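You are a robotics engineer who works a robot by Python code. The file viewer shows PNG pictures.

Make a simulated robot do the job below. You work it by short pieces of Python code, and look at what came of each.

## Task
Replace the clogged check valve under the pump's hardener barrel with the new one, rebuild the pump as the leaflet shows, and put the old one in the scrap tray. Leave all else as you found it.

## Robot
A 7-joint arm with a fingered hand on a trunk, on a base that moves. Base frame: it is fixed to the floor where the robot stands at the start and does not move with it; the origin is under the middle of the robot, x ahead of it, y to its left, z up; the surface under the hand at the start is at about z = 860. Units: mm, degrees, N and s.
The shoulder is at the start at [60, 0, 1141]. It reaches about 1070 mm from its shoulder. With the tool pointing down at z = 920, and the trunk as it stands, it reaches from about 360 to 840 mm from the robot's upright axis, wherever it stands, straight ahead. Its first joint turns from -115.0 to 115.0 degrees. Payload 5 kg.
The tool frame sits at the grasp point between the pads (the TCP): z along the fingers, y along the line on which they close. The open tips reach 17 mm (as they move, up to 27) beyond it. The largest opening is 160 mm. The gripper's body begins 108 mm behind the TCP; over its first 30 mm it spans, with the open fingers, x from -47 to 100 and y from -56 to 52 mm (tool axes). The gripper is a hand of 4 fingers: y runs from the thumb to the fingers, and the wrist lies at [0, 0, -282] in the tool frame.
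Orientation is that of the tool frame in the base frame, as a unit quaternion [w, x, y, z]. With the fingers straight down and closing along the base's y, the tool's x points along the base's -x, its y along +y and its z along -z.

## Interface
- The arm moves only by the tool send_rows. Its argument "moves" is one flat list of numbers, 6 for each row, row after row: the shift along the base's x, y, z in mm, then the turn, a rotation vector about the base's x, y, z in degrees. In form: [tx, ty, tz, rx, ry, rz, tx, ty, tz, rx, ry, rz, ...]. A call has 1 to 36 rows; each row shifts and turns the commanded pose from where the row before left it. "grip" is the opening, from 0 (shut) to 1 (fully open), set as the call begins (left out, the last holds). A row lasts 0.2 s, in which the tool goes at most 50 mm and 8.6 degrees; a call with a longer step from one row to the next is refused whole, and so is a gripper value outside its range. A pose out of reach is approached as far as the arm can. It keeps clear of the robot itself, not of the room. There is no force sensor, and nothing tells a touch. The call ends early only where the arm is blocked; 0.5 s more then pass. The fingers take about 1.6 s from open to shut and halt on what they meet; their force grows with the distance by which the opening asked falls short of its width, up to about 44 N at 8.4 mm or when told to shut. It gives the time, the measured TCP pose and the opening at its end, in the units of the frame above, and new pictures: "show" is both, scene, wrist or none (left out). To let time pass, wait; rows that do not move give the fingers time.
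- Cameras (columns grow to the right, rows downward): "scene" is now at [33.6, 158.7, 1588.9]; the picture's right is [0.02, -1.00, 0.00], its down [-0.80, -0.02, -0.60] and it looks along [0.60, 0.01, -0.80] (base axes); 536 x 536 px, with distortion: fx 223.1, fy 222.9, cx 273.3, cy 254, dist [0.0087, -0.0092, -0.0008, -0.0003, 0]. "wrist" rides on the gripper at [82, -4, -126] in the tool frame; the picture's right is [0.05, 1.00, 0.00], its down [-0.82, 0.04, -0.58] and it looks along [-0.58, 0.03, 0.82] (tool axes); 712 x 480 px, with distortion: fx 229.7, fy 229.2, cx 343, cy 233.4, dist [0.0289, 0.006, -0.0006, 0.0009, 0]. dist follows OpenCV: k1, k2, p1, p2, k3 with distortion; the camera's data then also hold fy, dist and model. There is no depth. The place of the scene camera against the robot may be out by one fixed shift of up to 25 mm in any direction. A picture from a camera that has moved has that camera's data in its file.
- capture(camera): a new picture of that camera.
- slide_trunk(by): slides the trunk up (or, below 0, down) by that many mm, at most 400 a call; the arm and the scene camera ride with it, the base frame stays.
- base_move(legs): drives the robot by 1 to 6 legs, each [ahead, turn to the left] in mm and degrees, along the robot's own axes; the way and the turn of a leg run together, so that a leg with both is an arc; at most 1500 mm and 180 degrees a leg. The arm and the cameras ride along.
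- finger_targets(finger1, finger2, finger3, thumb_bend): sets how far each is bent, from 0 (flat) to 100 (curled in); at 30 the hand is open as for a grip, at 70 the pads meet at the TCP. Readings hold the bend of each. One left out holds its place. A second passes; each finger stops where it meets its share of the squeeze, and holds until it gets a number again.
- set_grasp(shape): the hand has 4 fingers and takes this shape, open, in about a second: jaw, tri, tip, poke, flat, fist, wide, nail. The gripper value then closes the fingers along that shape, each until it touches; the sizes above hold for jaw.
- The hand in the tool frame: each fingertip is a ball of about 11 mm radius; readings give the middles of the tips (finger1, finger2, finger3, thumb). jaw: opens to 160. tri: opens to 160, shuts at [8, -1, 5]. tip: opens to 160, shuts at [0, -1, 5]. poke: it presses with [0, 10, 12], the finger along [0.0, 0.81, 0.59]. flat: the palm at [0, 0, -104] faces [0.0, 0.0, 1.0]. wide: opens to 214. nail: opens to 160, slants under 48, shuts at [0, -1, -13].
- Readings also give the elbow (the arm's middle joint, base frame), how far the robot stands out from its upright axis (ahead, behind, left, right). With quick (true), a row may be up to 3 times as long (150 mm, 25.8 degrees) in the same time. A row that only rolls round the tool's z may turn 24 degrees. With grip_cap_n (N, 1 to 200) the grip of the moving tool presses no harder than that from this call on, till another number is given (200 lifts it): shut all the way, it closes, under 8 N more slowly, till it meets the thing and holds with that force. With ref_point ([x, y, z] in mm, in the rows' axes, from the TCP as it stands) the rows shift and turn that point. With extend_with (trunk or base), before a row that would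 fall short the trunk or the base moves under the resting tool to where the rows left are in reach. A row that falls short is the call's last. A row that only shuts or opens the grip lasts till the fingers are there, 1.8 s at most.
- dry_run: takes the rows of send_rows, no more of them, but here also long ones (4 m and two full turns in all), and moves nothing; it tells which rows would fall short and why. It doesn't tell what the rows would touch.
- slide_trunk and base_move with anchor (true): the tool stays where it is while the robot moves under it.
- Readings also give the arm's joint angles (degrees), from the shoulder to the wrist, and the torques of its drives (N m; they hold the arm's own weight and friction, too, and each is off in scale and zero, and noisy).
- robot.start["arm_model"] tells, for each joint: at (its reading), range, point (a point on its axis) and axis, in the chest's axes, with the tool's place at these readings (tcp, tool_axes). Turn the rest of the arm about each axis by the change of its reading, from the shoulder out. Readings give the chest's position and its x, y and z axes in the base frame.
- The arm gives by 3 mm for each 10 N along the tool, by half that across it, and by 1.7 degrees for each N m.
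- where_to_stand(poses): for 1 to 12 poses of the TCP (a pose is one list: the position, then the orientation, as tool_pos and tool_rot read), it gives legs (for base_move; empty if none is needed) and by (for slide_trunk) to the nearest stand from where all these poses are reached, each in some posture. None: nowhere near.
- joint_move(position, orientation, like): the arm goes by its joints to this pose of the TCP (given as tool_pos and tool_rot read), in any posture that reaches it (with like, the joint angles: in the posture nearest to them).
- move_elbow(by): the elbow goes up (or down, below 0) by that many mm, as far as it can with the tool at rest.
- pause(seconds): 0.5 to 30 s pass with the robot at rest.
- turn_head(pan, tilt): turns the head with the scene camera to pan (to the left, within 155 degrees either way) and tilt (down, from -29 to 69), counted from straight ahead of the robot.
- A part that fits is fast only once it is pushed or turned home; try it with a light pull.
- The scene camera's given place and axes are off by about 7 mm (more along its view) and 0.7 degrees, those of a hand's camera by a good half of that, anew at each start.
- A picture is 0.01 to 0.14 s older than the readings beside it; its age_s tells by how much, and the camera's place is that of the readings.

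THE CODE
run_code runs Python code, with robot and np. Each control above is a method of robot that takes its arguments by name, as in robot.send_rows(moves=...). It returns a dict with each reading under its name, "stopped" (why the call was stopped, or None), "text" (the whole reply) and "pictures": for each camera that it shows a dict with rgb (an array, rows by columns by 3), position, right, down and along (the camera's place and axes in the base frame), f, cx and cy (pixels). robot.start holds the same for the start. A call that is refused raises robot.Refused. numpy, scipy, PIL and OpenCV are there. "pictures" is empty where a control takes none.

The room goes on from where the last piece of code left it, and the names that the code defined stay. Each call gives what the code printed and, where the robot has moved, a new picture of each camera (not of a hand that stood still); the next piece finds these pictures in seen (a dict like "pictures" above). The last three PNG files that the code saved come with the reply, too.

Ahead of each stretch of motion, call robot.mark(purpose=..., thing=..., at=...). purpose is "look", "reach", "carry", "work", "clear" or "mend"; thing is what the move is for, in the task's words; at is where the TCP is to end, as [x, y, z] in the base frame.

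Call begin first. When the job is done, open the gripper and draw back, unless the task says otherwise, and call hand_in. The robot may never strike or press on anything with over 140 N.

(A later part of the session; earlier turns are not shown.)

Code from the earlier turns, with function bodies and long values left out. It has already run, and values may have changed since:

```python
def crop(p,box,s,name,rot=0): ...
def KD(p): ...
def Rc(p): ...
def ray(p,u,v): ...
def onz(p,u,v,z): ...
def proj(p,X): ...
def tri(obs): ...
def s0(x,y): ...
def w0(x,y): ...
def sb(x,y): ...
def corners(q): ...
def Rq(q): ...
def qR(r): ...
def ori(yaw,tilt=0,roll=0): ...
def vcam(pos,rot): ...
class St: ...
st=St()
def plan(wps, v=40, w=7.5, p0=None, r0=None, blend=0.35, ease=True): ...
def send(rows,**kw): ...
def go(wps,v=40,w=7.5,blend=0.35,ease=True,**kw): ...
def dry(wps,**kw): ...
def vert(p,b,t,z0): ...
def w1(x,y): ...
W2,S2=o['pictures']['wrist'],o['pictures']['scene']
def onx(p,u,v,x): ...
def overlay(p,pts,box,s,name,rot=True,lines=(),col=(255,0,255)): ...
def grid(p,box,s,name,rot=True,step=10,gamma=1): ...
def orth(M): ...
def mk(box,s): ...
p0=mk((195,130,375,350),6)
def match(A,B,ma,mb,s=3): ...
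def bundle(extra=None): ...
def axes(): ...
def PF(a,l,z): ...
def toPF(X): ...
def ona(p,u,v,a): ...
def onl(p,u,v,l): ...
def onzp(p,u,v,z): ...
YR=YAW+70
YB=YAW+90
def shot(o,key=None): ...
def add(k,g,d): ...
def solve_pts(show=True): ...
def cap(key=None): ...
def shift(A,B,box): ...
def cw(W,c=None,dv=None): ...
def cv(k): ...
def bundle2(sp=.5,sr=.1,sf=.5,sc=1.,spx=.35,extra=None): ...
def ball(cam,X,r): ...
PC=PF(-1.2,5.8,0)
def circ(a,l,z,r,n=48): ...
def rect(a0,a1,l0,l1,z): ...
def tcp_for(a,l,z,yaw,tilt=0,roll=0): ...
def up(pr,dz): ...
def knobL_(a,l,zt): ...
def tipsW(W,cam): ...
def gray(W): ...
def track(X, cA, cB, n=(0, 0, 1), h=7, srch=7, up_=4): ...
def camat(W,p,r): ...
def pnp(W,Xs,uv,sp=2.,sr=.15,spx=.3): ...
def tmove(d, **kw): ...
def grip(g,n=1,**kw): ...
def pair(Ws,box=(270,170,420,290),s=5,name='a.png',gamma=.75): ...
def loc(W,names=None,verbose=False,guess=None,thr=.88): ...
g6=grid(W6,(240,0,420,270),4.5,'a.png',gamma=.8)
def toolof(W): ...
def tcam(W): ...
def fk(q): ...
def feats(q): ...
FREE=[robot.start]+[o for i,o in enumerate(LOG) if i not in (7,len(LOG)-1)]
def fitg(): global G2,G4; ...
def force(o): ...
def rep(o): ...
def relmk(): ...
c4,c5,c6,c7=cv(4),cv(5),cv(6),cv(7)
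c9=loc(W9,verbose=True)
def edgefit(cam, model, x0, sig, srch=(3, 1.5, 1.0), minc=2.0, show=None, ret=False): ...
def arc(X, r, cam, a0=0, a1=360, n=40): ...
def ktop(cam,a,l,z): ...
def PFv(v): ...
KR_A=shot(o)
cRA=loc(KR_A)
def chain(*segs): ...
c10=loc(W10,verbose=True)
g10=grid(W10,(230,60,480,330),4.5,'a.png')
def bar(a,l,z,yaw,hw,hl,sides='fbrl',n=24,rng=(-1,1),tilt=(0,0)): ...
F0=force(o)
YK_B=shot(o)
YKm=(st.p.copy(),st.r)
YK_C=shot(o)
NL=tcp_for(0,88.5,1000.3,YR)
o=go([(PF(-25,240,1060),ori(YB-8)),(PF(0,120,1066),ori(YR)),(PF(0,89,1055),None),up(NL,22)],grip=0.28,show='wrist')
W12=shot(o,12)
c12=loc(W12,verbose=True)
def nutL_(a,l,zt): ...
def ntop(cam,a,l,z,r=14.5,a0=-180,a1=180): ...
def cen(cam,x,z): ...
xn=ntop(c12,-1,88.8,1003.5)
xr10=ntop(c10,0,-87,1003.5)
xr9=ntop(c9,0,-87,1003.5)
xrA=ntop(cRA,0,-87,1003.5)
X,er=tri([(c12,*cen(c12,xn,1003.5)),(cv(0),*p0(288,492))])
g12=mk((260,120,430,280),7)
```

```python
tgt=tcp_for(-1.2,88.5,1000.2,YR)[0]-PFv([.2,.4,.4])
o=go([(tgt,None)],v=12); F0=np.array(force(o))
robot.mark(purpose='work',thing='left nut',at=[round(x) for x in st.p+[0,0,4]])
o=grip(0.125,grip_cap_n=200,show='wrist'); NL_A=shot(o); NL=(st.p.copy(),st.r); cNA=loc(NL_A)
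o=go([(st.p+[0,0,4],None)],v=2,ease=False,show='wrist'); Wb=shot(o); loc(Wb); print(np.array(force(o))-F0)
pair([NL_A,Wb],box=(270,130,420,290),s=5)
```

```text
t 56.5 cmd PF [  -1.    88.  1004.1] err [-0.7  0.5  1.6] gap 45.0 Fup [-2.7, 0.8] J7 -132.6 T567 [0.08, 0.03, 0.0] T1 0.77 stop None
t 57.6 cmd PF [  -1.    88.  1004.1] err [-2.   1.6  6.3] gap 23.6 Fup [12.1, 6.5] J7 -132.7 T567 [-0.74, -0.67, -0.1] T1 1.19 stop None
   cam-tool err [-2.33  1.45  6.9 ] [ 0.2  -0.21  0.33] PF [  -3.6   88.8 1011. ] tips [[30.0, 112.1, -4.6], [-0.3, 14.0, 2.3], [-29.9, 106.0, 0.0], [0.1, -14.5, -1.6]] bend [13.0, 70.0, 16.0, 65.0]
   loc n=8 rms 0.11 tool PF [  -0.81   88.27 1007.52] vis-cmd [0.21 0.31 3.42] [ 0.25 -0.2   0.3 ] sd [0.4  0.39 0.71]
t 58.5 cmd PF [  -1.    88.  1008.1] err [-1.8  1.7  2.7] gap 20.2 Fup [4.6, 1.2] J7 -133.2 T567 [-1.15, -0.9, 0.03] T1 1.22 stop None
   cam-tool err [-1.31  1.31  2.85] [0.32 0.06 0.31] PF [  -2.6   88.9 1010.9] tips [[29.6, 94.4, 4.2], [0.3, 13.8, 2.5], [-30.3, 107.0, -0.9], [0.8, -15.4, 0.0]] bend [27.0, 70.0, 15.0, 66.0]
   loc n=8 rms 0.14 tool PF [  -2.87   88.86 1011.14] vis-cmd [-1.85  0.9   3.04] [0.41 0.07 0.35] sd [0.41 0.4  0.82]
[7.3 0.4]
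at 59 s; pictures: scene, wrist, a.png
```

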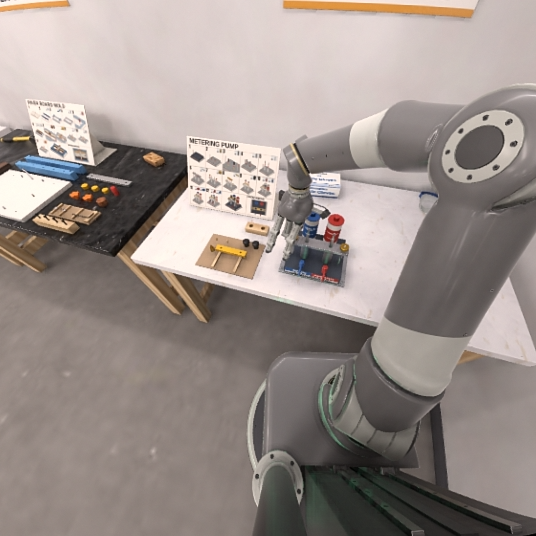

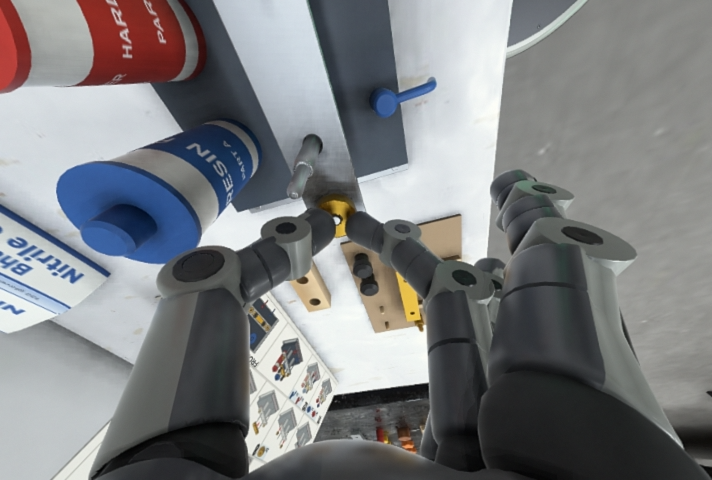

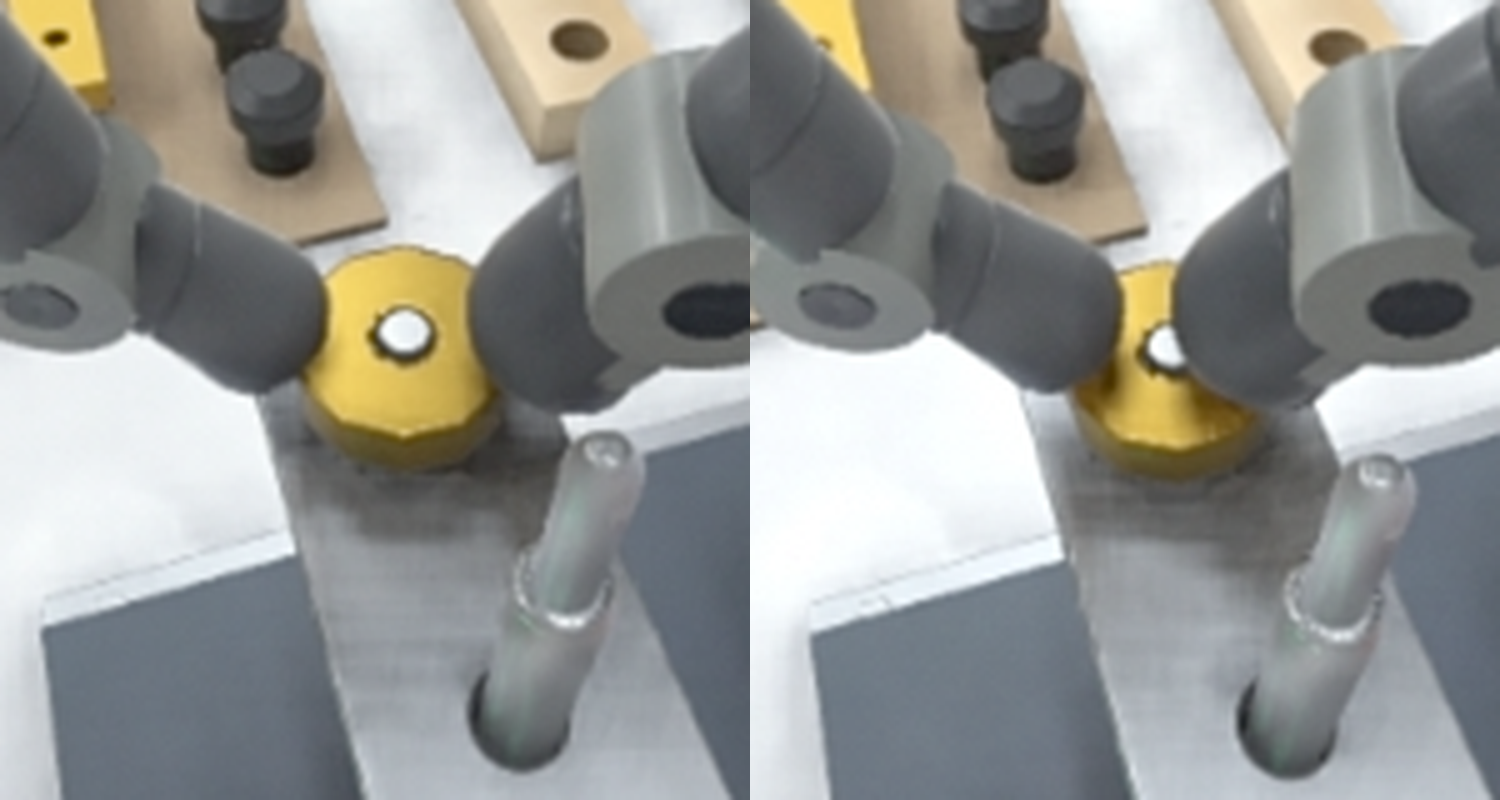

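```python
GC=np.array([0,0.4,0.3]); TIPOFF=np.array([0,.9,-4.])
def tipsW(W,cam):
    p,r=(cam['tp'],cam['tr']) if 'tp' in cam else toolof(W); return [ball(cam,p+r.apply(t+TIPOFF),rr) for t,rr in zip(W['tips'][[1,3]],(10,11.5))]
tgt,rr=tcp_for(-1.2,88.5,999.3,YR+15,0,3); tgt=tgt-PFv([.2,.4,.4])
robot.mark(purpose='mend',thing='left nut',at=[round(x) for x in tgt])
grip(0.28,grip_cap_n=25)
o=go([(tgt,rr)],v=4,w=7,show='wrist'); W13=shot(o); c13=loc(W13)
overlay(c13,[],(270,150,420,280),8,'a.png',lines=nutL_(-1.2,88.5,1004)+tipsW(W13,c13))
```

```text
t 59.6 cmd PF [  -1.    88.  1008.1] err [-1.1  0.8  1.2] gap 45.5 Fup [-1.2, 0.8] J7 -133.0 T567 [0.06, 0.15, 0.0] T1 0.21 stop None
t 61.0 cmd PF [ -1.   88.1 999.2] err [ 0.8 -0.3  0.6] gap 44.3 Fup [-3.8, 1.7] J7 -147.7 T567 [0.17, 0.12, 0.1] T1 0.33 stop None
   cam-tool err [-0.24  0.34 -0.08] [ 0.12  0.14 -0.06] PF [ -1.3  88.3 999.1] tips [[29.8, 124.8, -15.2], [0.5, 33.4, 7.2], [-30.0, 124.9, -14.7], [-0.1, -35.3, 4.5]] bend [1.0, 59.0, 0.0, 59.0]
   loc n=8 rms 0.23 tool PF [ -0.92  88.6  999.79] vis-cmd [0.07 0.54 0.61] [ 0.21  0.14 -0.08] sd [0.35 0.29 0.75]
at 61 s; pictures: scene, wrist, a.png
```

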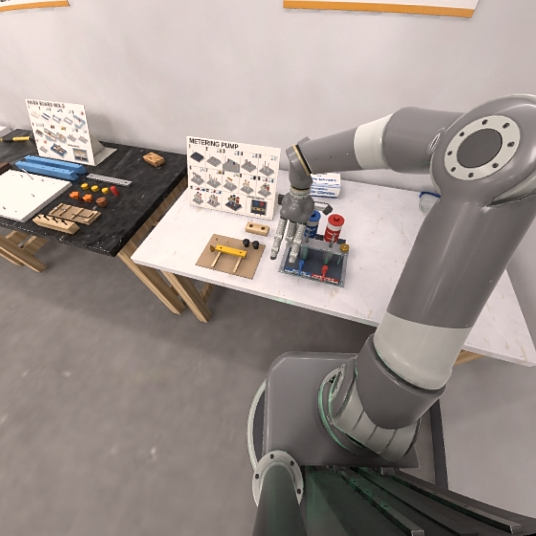

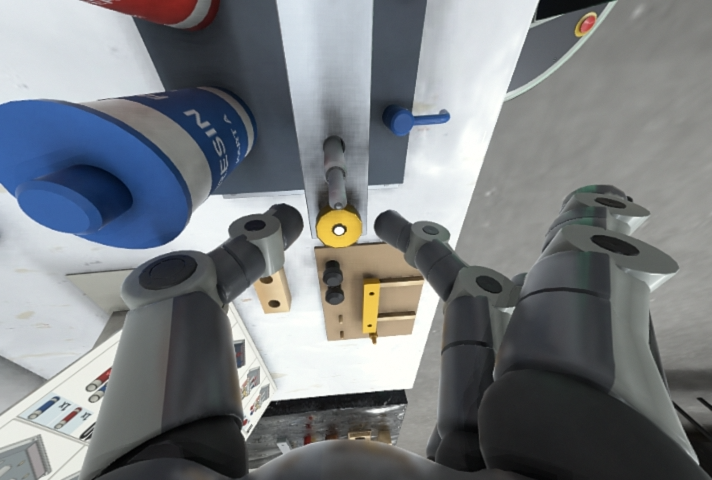

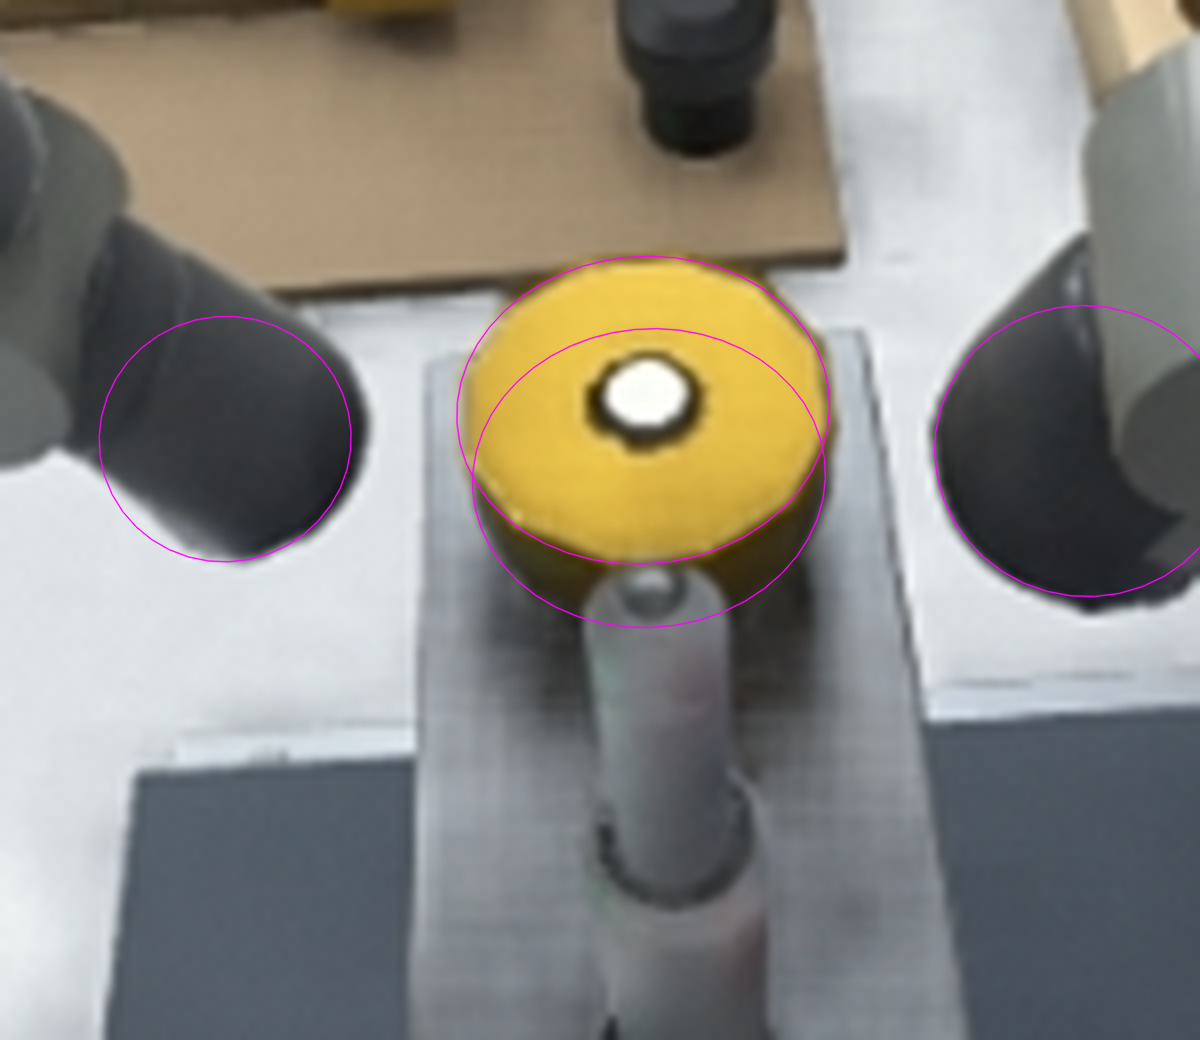

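```python
F0=np.array(force(o))
robot.mark(purpose='work',thing='left nut',at=[round(x) for x in st.p+[0,0,4]])
o=grip(0,n=2,grip_cap_n=25,show='wrist'); NL_A=shot(o); NL=(st.p.copy(),st.r); cNA=loc(NL_A); print(np.array(force(o))-F0)
pair([W13,NL_A],box=(270,170,420,290),s=5)
```

```text
t 62.7 cmd PF [ -1.   88.1 999.2] err [ 1.  -0.1  0.3] gap 25.0 Fup [-2.4, -1.3] J7 -147.6 T567 [-0.25, 0.04, -0.03] T1 0.68 stop None
   cam-tool err [-0.11  0.61 -0.34] [ 0.17  0.24 -0.17] PF [ -1.2  88.6 998.8] tips [[30.0, 107.7, -3.3], [0.0, 21.2, 6.6], [-30.4, 107.8, -2.4], [0.4, -24.5, 3.3]] bend [16.0, 65.0, 16.0, 63.0]
   loc n=6 rms 0.15 tool PF [ -1.14  87.88 999.82] vis-cmd [-0.15 -0.18  0.64] [ 0.31  0.24 -0.11] sd [0.46 0.43 0.84]
[ 1.4 -3. ]
at 63 s; pictures: scene, wrist, a.png
```

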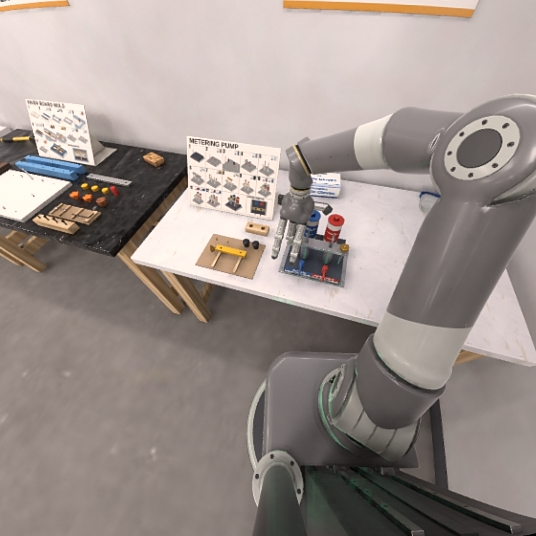

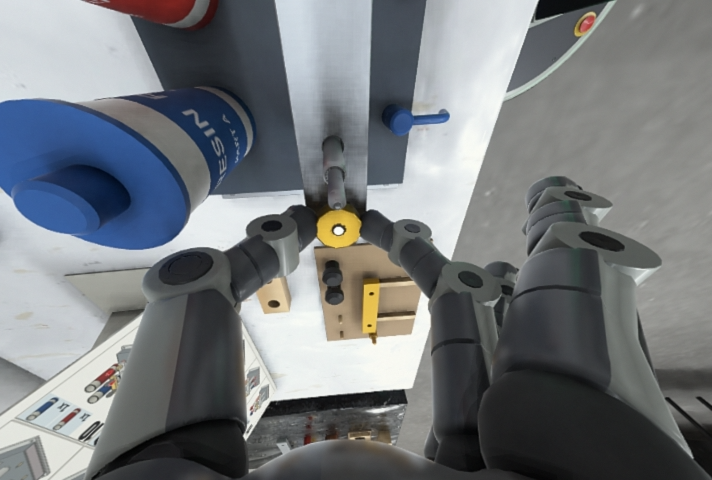

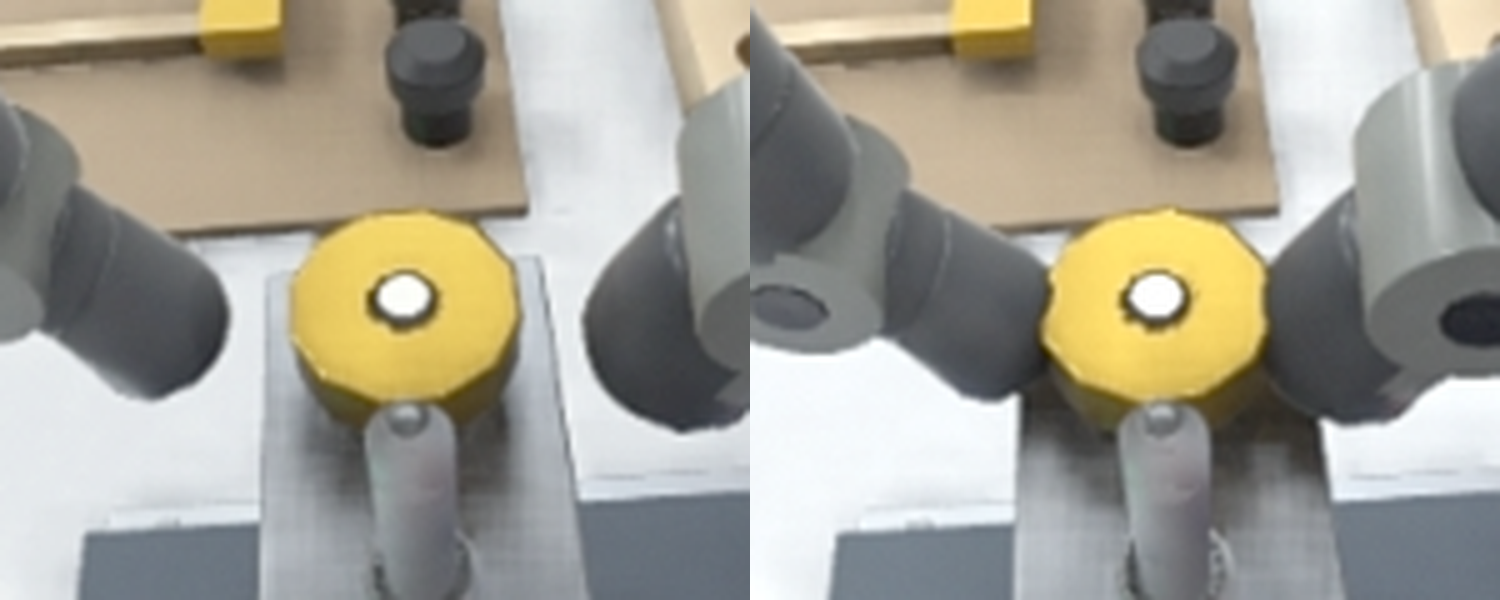

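```python
o=go([(st.p+[0,0,4],None)],v=2,ease=False,show='wrist'); Wb=shot(o); loc(Wb); print(np.array(force(o))-F0)
pair([NL_A,Wb],box=(270,170,420,290),s=5)
```

```text
t 63.4 cmd PF [  -1.    88.1 1003.2] err [ 1.  -0.1 -3. ] gap 24.8 Fup [-12.7, -9.0] J7 -147.7 T567 [-0.09, 0.21, -0.01] T1 0.39 stop None
   cam-tool err [-0.09  0.68 -3.74] [ 0.1   0.27 -0.16] PF [ -1.2  88.7 999.4] tips [[29.6, 98.0, 4.0], [0.0, 21.2, 6.6], [-29.8, 97.7, 3.4], [0.4, -24.5, 3.3]] bend [24.0, 65.0, 24.0, 63.0]
   loc n=6 rms 0.12 tool PF [  -0.96   87.89 1000.74] vis-cmd [ 0.03 -0.17 -2.44] [ 0.17  0.29 -0.05] sd [0.48 0.43 0.8 ]
[ -8.9 -10.7]
at 63 s; pictures: scene, wrist, a.png
```

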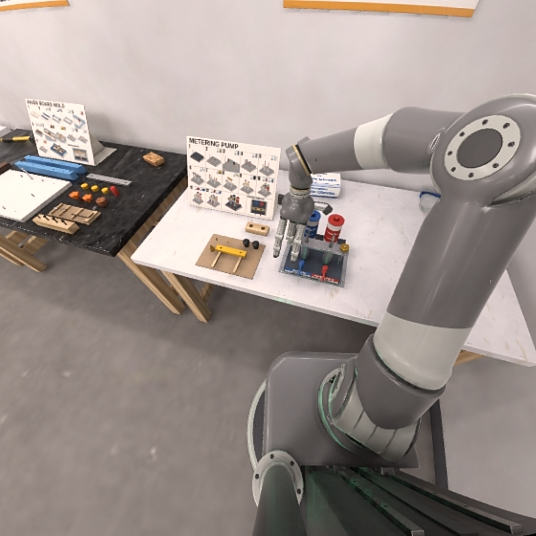

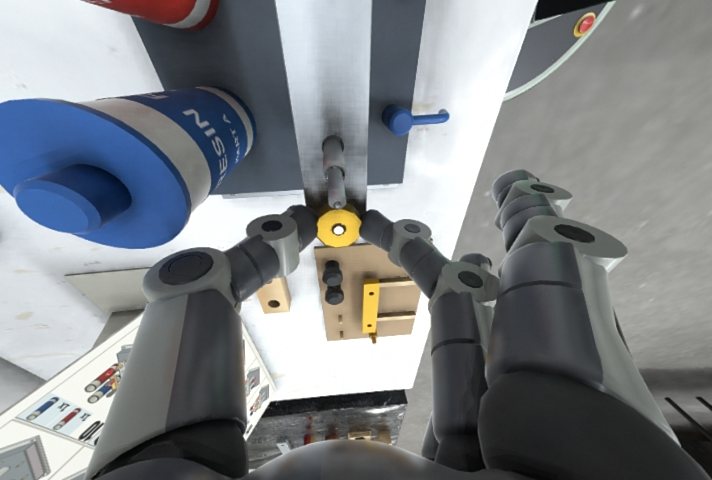

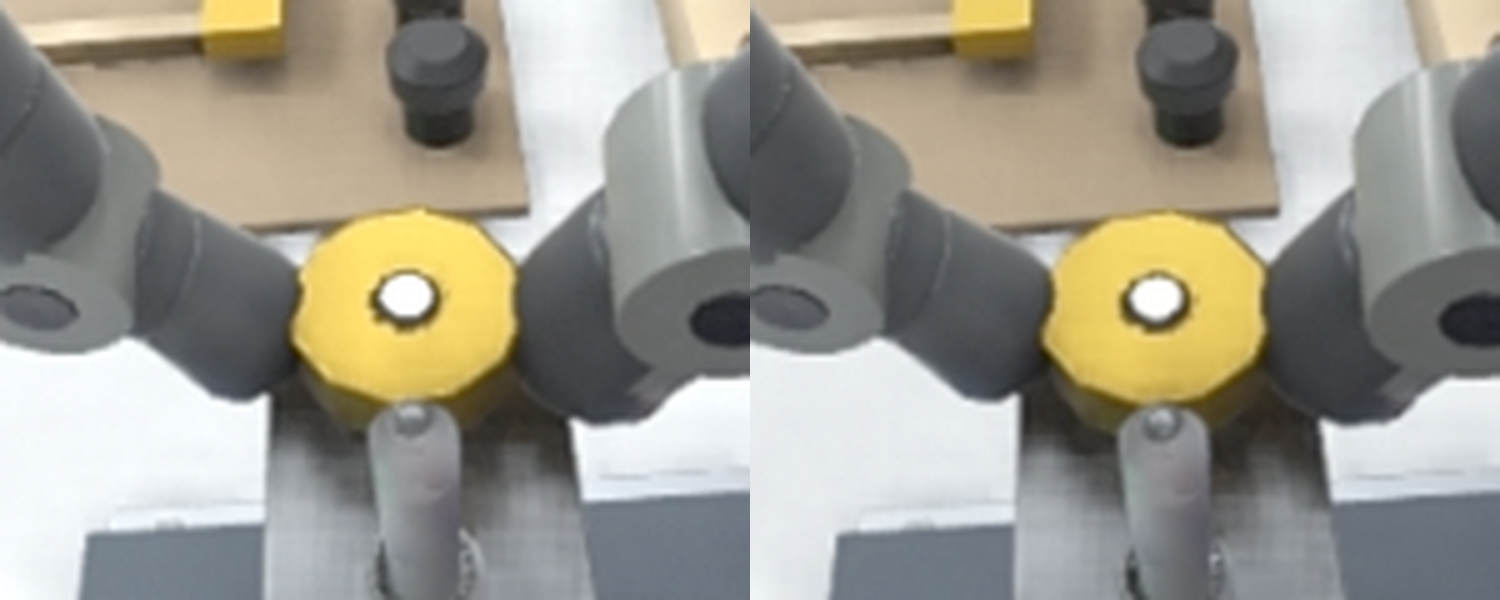

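```python
o=go([(st.p+[0,0,3.5],None)],v=1.75,ease=False,show='wrist'); Wb=shot(o); loc(Wb); print(np.array(force(o))-F0)
pair([NL_A,Wb],box=(270,170,420,290),s=5)
grid(W2,(405,170,470,230),14,'b.png')
```

```text
t 64.1 cmd PF [  -1.    88.1 1006.7] err [ 1.6  1.7 -2.6] gap 23.9 Fup [-15.9, -9.8] J7 -148.1 T567 [-0.41, -0.11, -0.1] T1 1.01 stop None
   cam-tool err [ 0.06  1.66 -2.57] [ 0.27  0.17 -0.1 ] PF [  -1.3   89.7 1004.1] tips [[29.6, 98.0, 4.0], [0.0, 21.2, 6.6], [-29.5, 96.0, 3.5], [0.0, -24.4, 3.7]] bend [24.0, 65.0, 25.0, 63.0]
   loc n=6 rms 0.14 tool PF [  -1.13   88.51 1004.01] vis-cmd [-0.14  0.45 -2.67] [ 0.26  0.23 -0.08] sd [0.49 0.45 0.8 ]
[-12.1 -11.5]
at 64 s; pictures: scene, wrist, a.png, b.png
```

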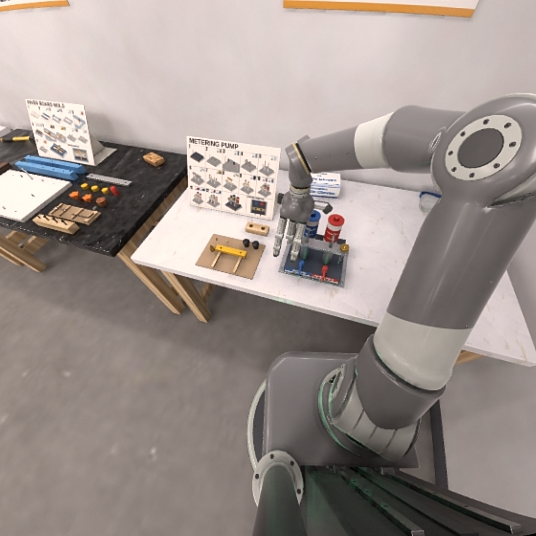

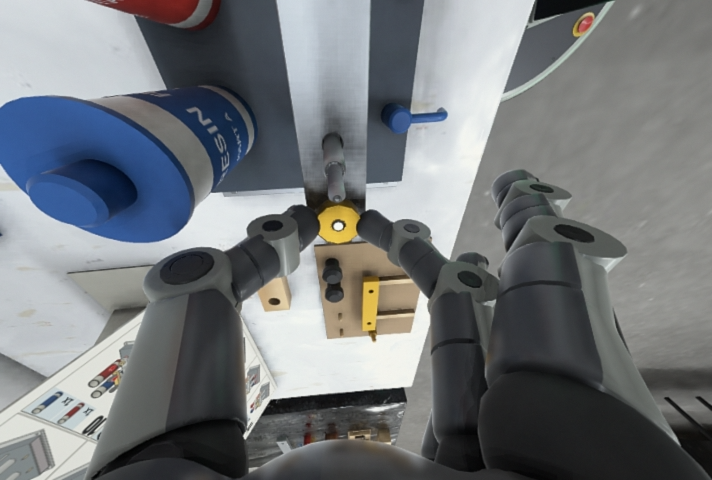

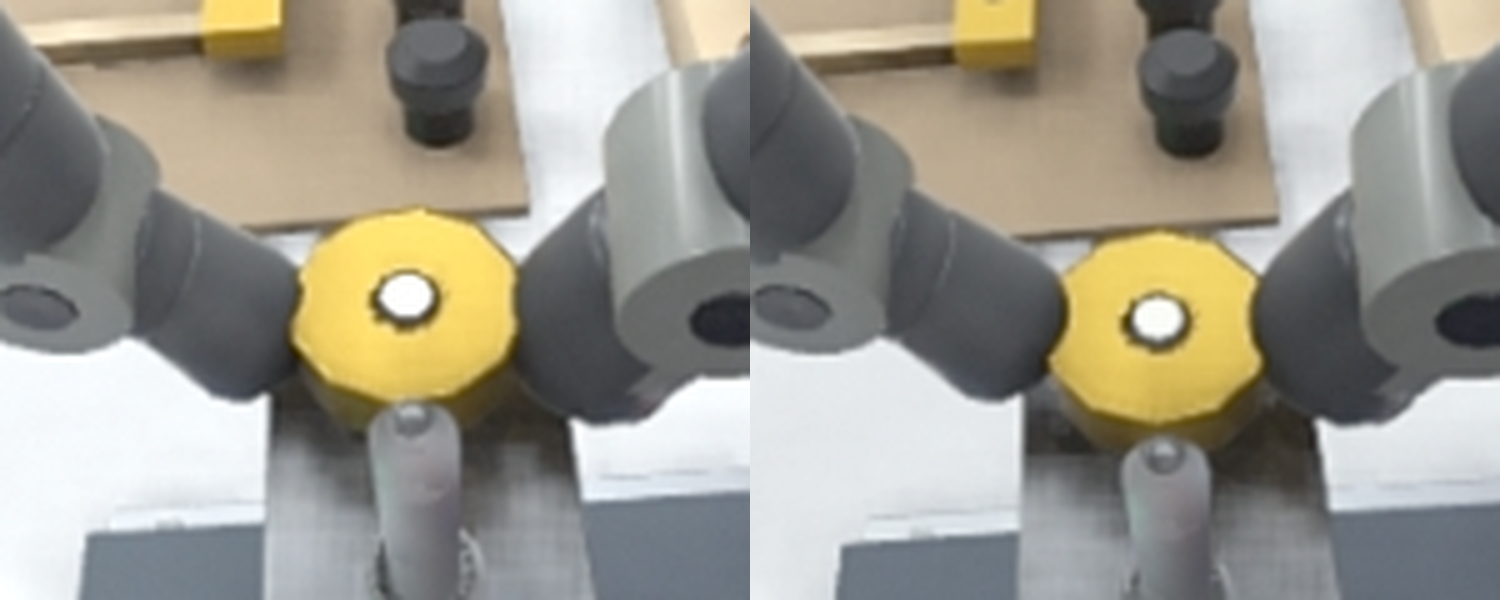

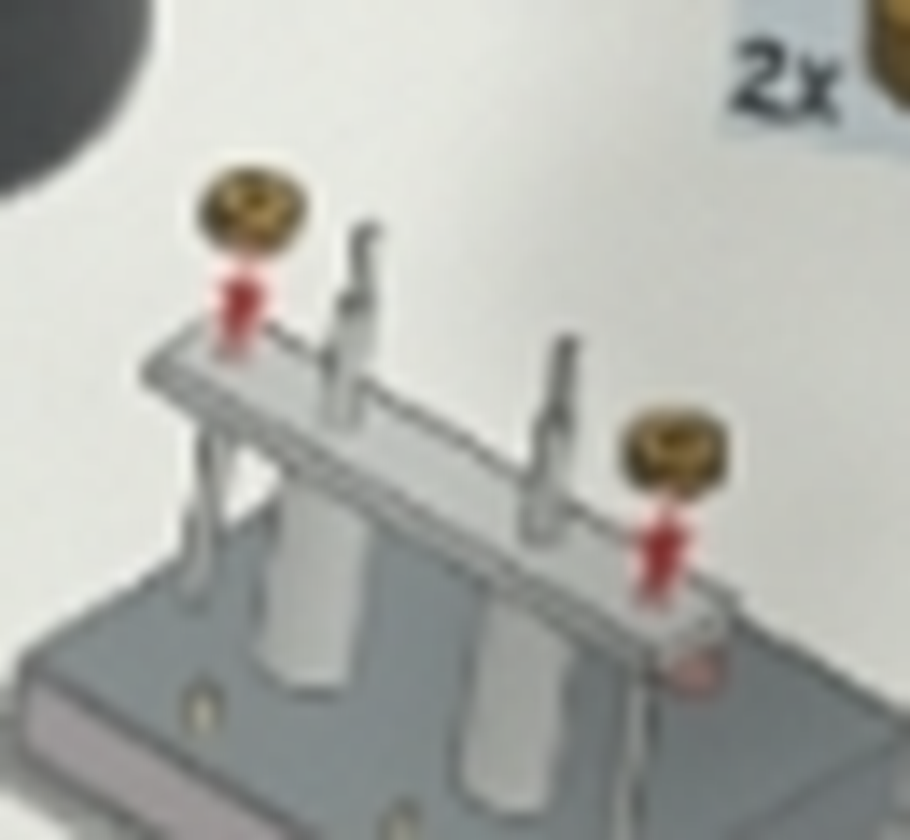

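```python
def finger_pts(y):
    ys=[11,21.6,33.6,43,90,124]
    tipz=np.interp(y,ys,[2,2,2,2,2,-18.]); D=[np.interp(y,ys,[32,42.3,53.3,59,87,111]),np.interp(y,ys,[-15,-15.3,-16.5,-19,-23,-42])]; P_=[np.interp(y,ys,[49,55,62.4,65,71,80]),np.interp(y,ys,[-53,-54.7,-57.6,-60,-61,-70])]
    return [(y+.9,tipz,10),(*D,12),(*P_,14.5),(36,-108,15)]
def thumb_pts(y):
    ys=[13,22.6,36.3,46,92]
    D=[-np.interp(y,ys,[27,35,44.8,52.5,88]),-22]; P_=[-np.interp(y,ys,[54,59.3,64.9,69,70]),np.interp(y,ys,[-53,-54.8,-58.3,-60,-60])]
    return [(-y+.9,-1,11.5),(*D,13.5),(*P_,17),(-38,-105,18)]
def hand(gap,spare=(124,95)):
    S=[];N=[]
    def add_(x,pts,n):
        for i in range(3):
            for t in np.linspace(0,1,7): q=(1-t)*np.array(pts[i])+t*np.array(pts[i+1]); S.append([x,*q]); N.append(n+str(i))
    add_(0,finger_pts(gap/2+10),'f2_'); add_(0,thumb_pts(gap/2+12),'th_')
    for s in spare:
        s=gap/2+10 if s is None else s
        add_(30,finger_pts(s),'f1_'); add_(-30,finger_pts(s),'f3_')
    for x in (-32,0,32):
        for y in (-20,10,38): S.append([x,y,-128,18]); N.append('body')
    S.append([0,-38,-128,19]); N.append('body'); S.append([82,-2,-126,22]); N.append('cam')
    return np.array(S),N
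CYL={'resB':(90,42.3,26,902,1027),'resR':(90,-42,26,902,1027),'lidB':(90,42.3,29,1024,1031),'lidR':(90,-42,29,1024,1031),'lkB':(90,42.3,10,1031,1048),'lkR':(90,-42,10,1031,1048),
 'spB':(-54,42.2,9.5,902,936),'spR':(-53.5,-42,9.5,902,936),'tieL':(-1,88.3,4.2,902,1007),'tieR':(-.5,-87.7,4.2,902,1007),
 'barB':(-.5,42.6,16,902,978.5),'rodB':(-.5,43,5,978,1056),'barR':(-.5,-41.7,16,902,978.5),'rodR':(-.5,-41.5,5,978,1056),'nutL':(-1,88.3,15,988,1004.5),'nutR':(-.5,-87.7,15,988,1004.5)}
BOX={'body':(-71,124,-104,105,865,902.5),'plate':(-20.7,19,-105,105,978.5,988.5),'nozB':(-97,-54,38,46.5,905,932),'nozR':(-97,-54,-46,-38,905,932)}
def clear(p,r,gap,spare=(124,95),skip=(),top=3):
    S,N=hand(gap,spare); X=p+r.apply(S[:,:3]); A,L=axes(); X=np.c_[(X-PC)@A,(X-PC)@L,X[:,2]]; out=[]
    for n,(a,l,rr,z0,z1) in CYL.items():
        if n in skip: continue
        q=np.c_[np.hypot(X[:,0]-a,X[:,1]-l)-rr,np.maximum(z0-X[:,2],X[:,2]-z1)]; d=np.linalg.norm(np.maximum(q,0),axis=1)+np.minimum(q.max(1),0)-S[:,3]; out.append((round(d.min(),1),n,N[d.argmin()]))
    for n,b in BOX.items():
        if n in skip: continue
        q=np.maximum(np.array(b[::2])-X,X-np.array(b[1::2])); d=np.linalg.norm(np.maximum(q,0),axis=1)+np.minimum(q.max(1),0)-S[:,3]; out.append((round(d.min(),1),n,N[d.argmin()]))
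    return [(float(a),b,c) for a,b,c in sorted(out)[:top]]
for nm,l in (('nutL',88.4),('nutR',-87.7)):
    for d in range(-100,100,15):
        p_,r_=tcp_for(-1,l,999.3,YB+d,0,3); print(nm,d,clear(p_,r_,42,skip=(nm,'plate','tieL','tieR'),top=2),clear(p_,r_,27,skip=[k for k in CYL],top=1))
```

```text
nutL -100 [(-10.1, 'rodB', 'th_1'), (8.9, 'barB', 'th_0')] [(-0.7, 'plate', 'th_0')]
nutL -85 [(-14.8, 'rodB', 'th_1'), (8.9, 'barB', 'th_0')] [(-0.7, 'plate', 'th_0')]
nutL -70 [(-3.4, 'rodB', 'th_0'), (9.1, 'barB', 'th_0')] [(-0.7, 'plate', 'th_0')]
nutL -55 [(7.9, 'rodB', 'th_0'), (11.4, 'barB', 'th_0')] [(-0.7, 'plate', 'th_0')]
nutL -40 [(4.8, 'lidB', 'th_1'), (9.5, 'resB', 'th_1')] [(-0.7, 'plate', 'th_0')]
nutL -25 [(2.0, 'lidB', 'th_1'), (6.9, 'resB', 'th_1')] [(-0.4, 'plate', 'th_0')]
nutL -10 [(6.6, 'lidB', 'th_1'), (11.3, 'resB', 'th_1')] [(0.3, 'plate', 'th_0')]
nutL 5 [(17.5, 'lidB', 'th_1'), (21.8, 'resB', 'th_1')] [(0.4, 'plate', 'th_0')]
nutL 20 [(26.6, 'barB', 'f2_0'), (29.8, 'rodB', 'f1_2')] [(-0.1, 'plate', 'th_0')]
nutL 35 [(20.4, 'barB', 'f2_0'), (20.8, 'rodB', 'f1_2')] [(-0.7, 'plate', 'th_0')]
nutL 50 [(13.7, 'rodB', 'f1_2'), (15.0, 'barB', 'f2_0')] [(-0.4, 'plate', 'th_0')]
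nutL 65 [(3.5, 'rodB', 'f2_0'), (9.4, 'rodR', 'f1_0')] [(0.4, 'plate', 'f2_0')]
nutL 80 [(-8.1, 'rodB', 'f2_0'), (-6.7, 'rodR', 'f1_0')] [(0.4, 'plate', 'f2_0')]
nutL 95 [(-13.0, 'rodB', 'f2_0'), (5.1, 'rodR', 'f3_0')] [(0.4, 'plate', 'f2_0')]
nutR -100 [(-9.1, 'rodR', 'f2_0'), (-5.5, 'rodB', 'f1_0')] [(0.4, 'plate', 'f2_0')]
nutR -85 [(-12.1, 'rodR', 'f2_0'), (4.3, 'rodB', 'f3_0')] [(0.4, 'plate', 'f2_0')]
nutR -70 [(-0.1, 'rodB', 'f3_0'), (-0.1, 'rodR', 'f2_0')] [(0.4, 'plate', 'f2_0')]
nutR -55 [(11.1, 'rodR', 'f2_0'), (13.7, 'barR', 'f2_0')] [(-0.2, 'plate', 'th_0')]
nutR -40 [(18.0, 'rodR', 'f3_2'), (18.6, 'barR', 'f2_0')] [(-0.7, 'plate', 'th_0')]
nutR -25 [(24.6, 'barR', 'f2_0'), (26.7, 'rodR', 'f3_2')] [(-0.4, 'plate', 'th_0')]
nutR -10 [(21.7, 'lidR', 'th_1'), (25.9, 'resR', 'th_1')] [(0.3, 'plate', 'th_0')]
nutR 5 [(9.4, 'lidR', 'th_1'), (14.0, 'resR', 'th_1')] [(0.4, 'plate', 'th_0')]
nutR 20 [(2.5, 'lidR', 'th_1'), (7.4, 'resR', 'th_1')] [(-0.1, 'plate', 'th_0')]
nutR 35 [(2.9, 'lidR', 'th_1'), (7.8, 'resR', 'th_1')] [(-0.7, 'plate', 'th_0')]
nutR 50 [(10.6, 'lidR', 'th_1'), (11.8, 'rodR', 'th_0')] [(-0.7, 'plate', 'th_0')]
nutR 65 [(0.7, 'rodR', 'th_0'), (9.5, 'barR', 'th_0')] [(-0.7, 'plate', 'th_0')]
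nutR 80 [(-11.2, 'rodR', 'th_1'), (8.9, 'barR', 'th_0')] [(-0.7, 'plate', 'th_0')]
nutR 95 [(-14.2, 'rodR', 'th_1'), (8.9, 'barR', 'th_0')] [(-0.7, 'plate', 'th_0')]
at 64 s; pictures: none, as the robot has not moved
```

```python
def nutpose(a,l,z,d): p_,r_=tcp_for(a,l,z,YB+d,0,3); return p_-PFv([0,.3,.5]),r_
robot.mark(purpose='work',thing='left nut',at=[round(x) for x in nutpose(-1.2,88.5,999.3,15)[0]])
grip(0.25)
o=go([nutpose(-1.2,88.5,999.2,-15),nutpose(-1.2,88.5,999.0,-50)],v=8,w=8,show='wrist'); Wa=shot(o); F0=np.array(force(o))
o=grip(0,n=2,grip_cap_n=25,show='wrist'); Wb=shot(o); print(np.array(force(o))-F0)
pair([Wa,Wb],box=(280,180,410,280),s=6)
```

```text
t 65.6 cmd PF [  -1.    88.1 1006.7] err [-0.  -0.2  0.3] gap 41.3 Fup [-1.1, 1.1] J7 -148.4 T567 [0.11, 0.2, 0.03] T1 0.35 stop None
t 67.5 cmd PF [ -0.9  87.9 998.8] err [ 2.4 -0.1  4.6] gap 40.6 Fup [3.6, 11.0] J7 -106.8 T567 [0.68, 1.36, 0.2] T1 0.92 stop None
   cam-tool err [2.76 0.23 2.72] [-0.03 -0.53  0.06] PF [   1.7   88.8 1001.5] tips [[30.2, 124.6, -14.5], [-0.5, 30.2, 5.4], [-30.0, 122.7, -13.1], [0.9, -33.4, 3.9]] bend [2.0, 60.0, 2.0, 60.0]
t 69.0 cmd PF [ -0.9  87.9 998.8] err [7.3 3.8 2.1] gap 30.8 Fup [2.4, 21.1] J7 -106.8 T567 [0.35, 4.08, 0.35] T1 2.42 stop None
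   cam-tool err [5.74 3.5  2.43] [ 0.2  -0.96  0.53] PF [   3.7   92.7 1001.2] tips [[30.7, 107.4, -1.6], [-0.3, 22.0, 5.7], [-30.5, 107.6, -2.2], [-0.3, -29.1, 1.9]] bend [17.0, 64.0, 15.0, 61.0]
[-1.2 10.1]
at 69 s; pictures: scene, wrist, a.png
```

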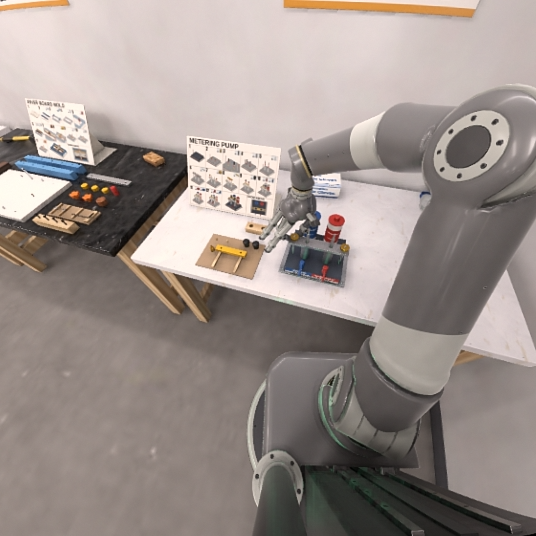

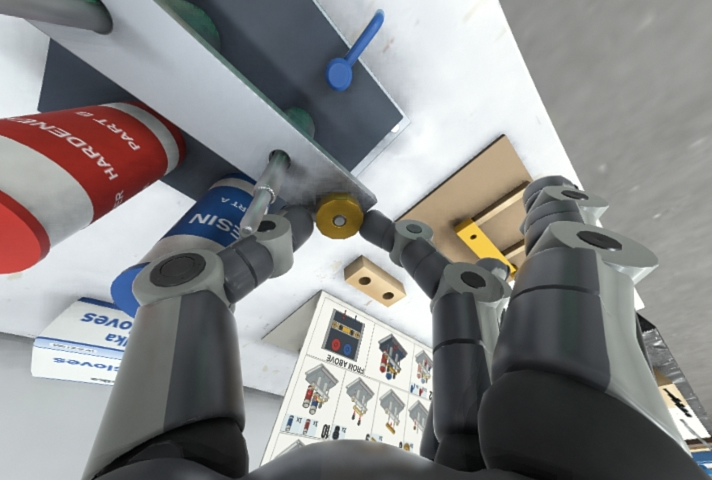

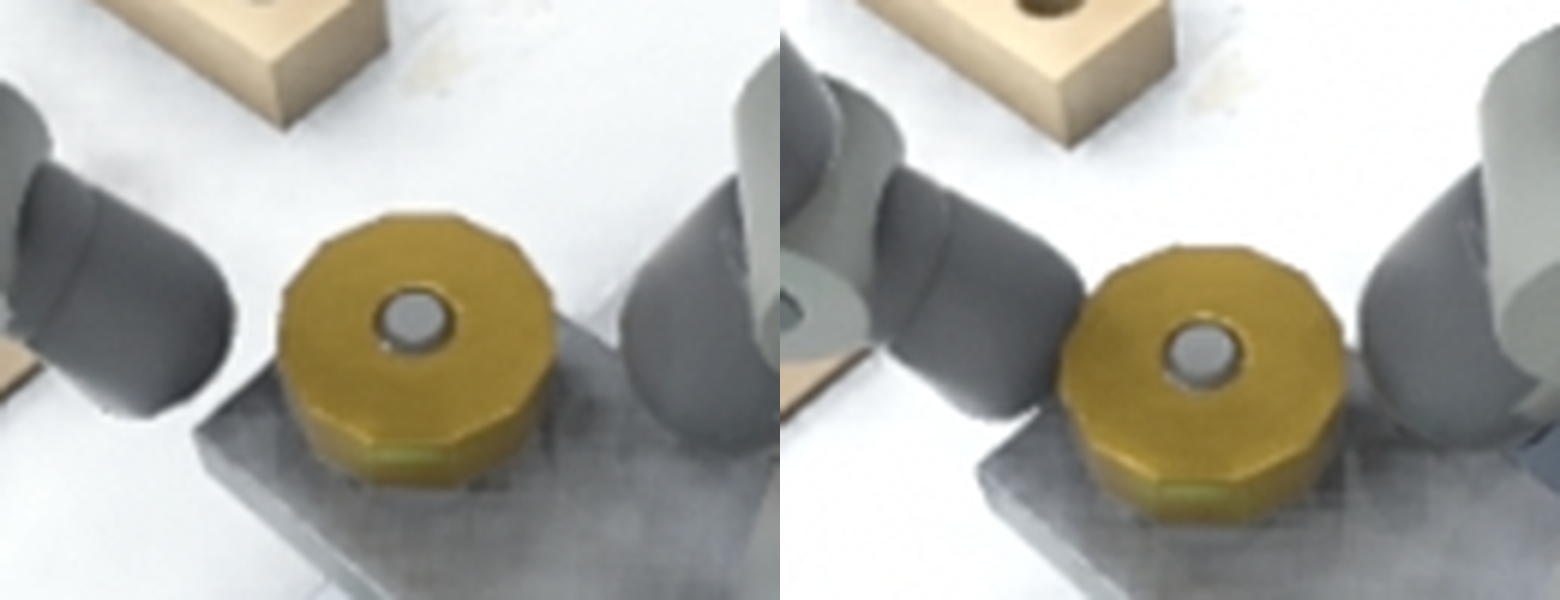

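```python
cb=loc(Wb,thr=.75); ca=loc(Wa,thr=.75)
Lr=[rect(-20.7,19,-105,105,988.5),circ(-1.2,88.5,1004,14.6),circ(-.3,43,1054,3),circ(-.3,43,1031,4.7)]
overlay(cb,[],(200,130,420,290),6,'a.png',lines=Lr+tipsW(Wb,cb))
overlay(ca,[],(200,130,420,290),6,'b.png',lines=Lr+tipsW(Wa,ca))
print(clear(cb['tp'],cb['tr'],31,top=5))
crop(seen['scene'],(255,175,345,275),10,'c.png')
```

```text
loc n=8 rms 0.32 tool PF [   3.96   92.15 1001.58] vis-cmd [4.89 4.27 2.8 ] [ 0.17 -0.92  0.5 ] sd [0.34 0.37 0.76]
   loc n=9 rms 0.34 tool PF [   1.45   89.13 1000.78] vis-cmd [2.38 1.25 2.  ] [-0.   -0.54  0.11] sd [0.31 0.5  0.34]
[(1.1, 'nutL', 'th_0'), (1.5, 'plate', 'th_0'), (9.4, 'lidB', 'th_1'), (11.9, 'tieL', 'th_0'), (14.0, 'resB', 'th_1')]
at 69 s; pictures: a.png, b.png, c.png
```

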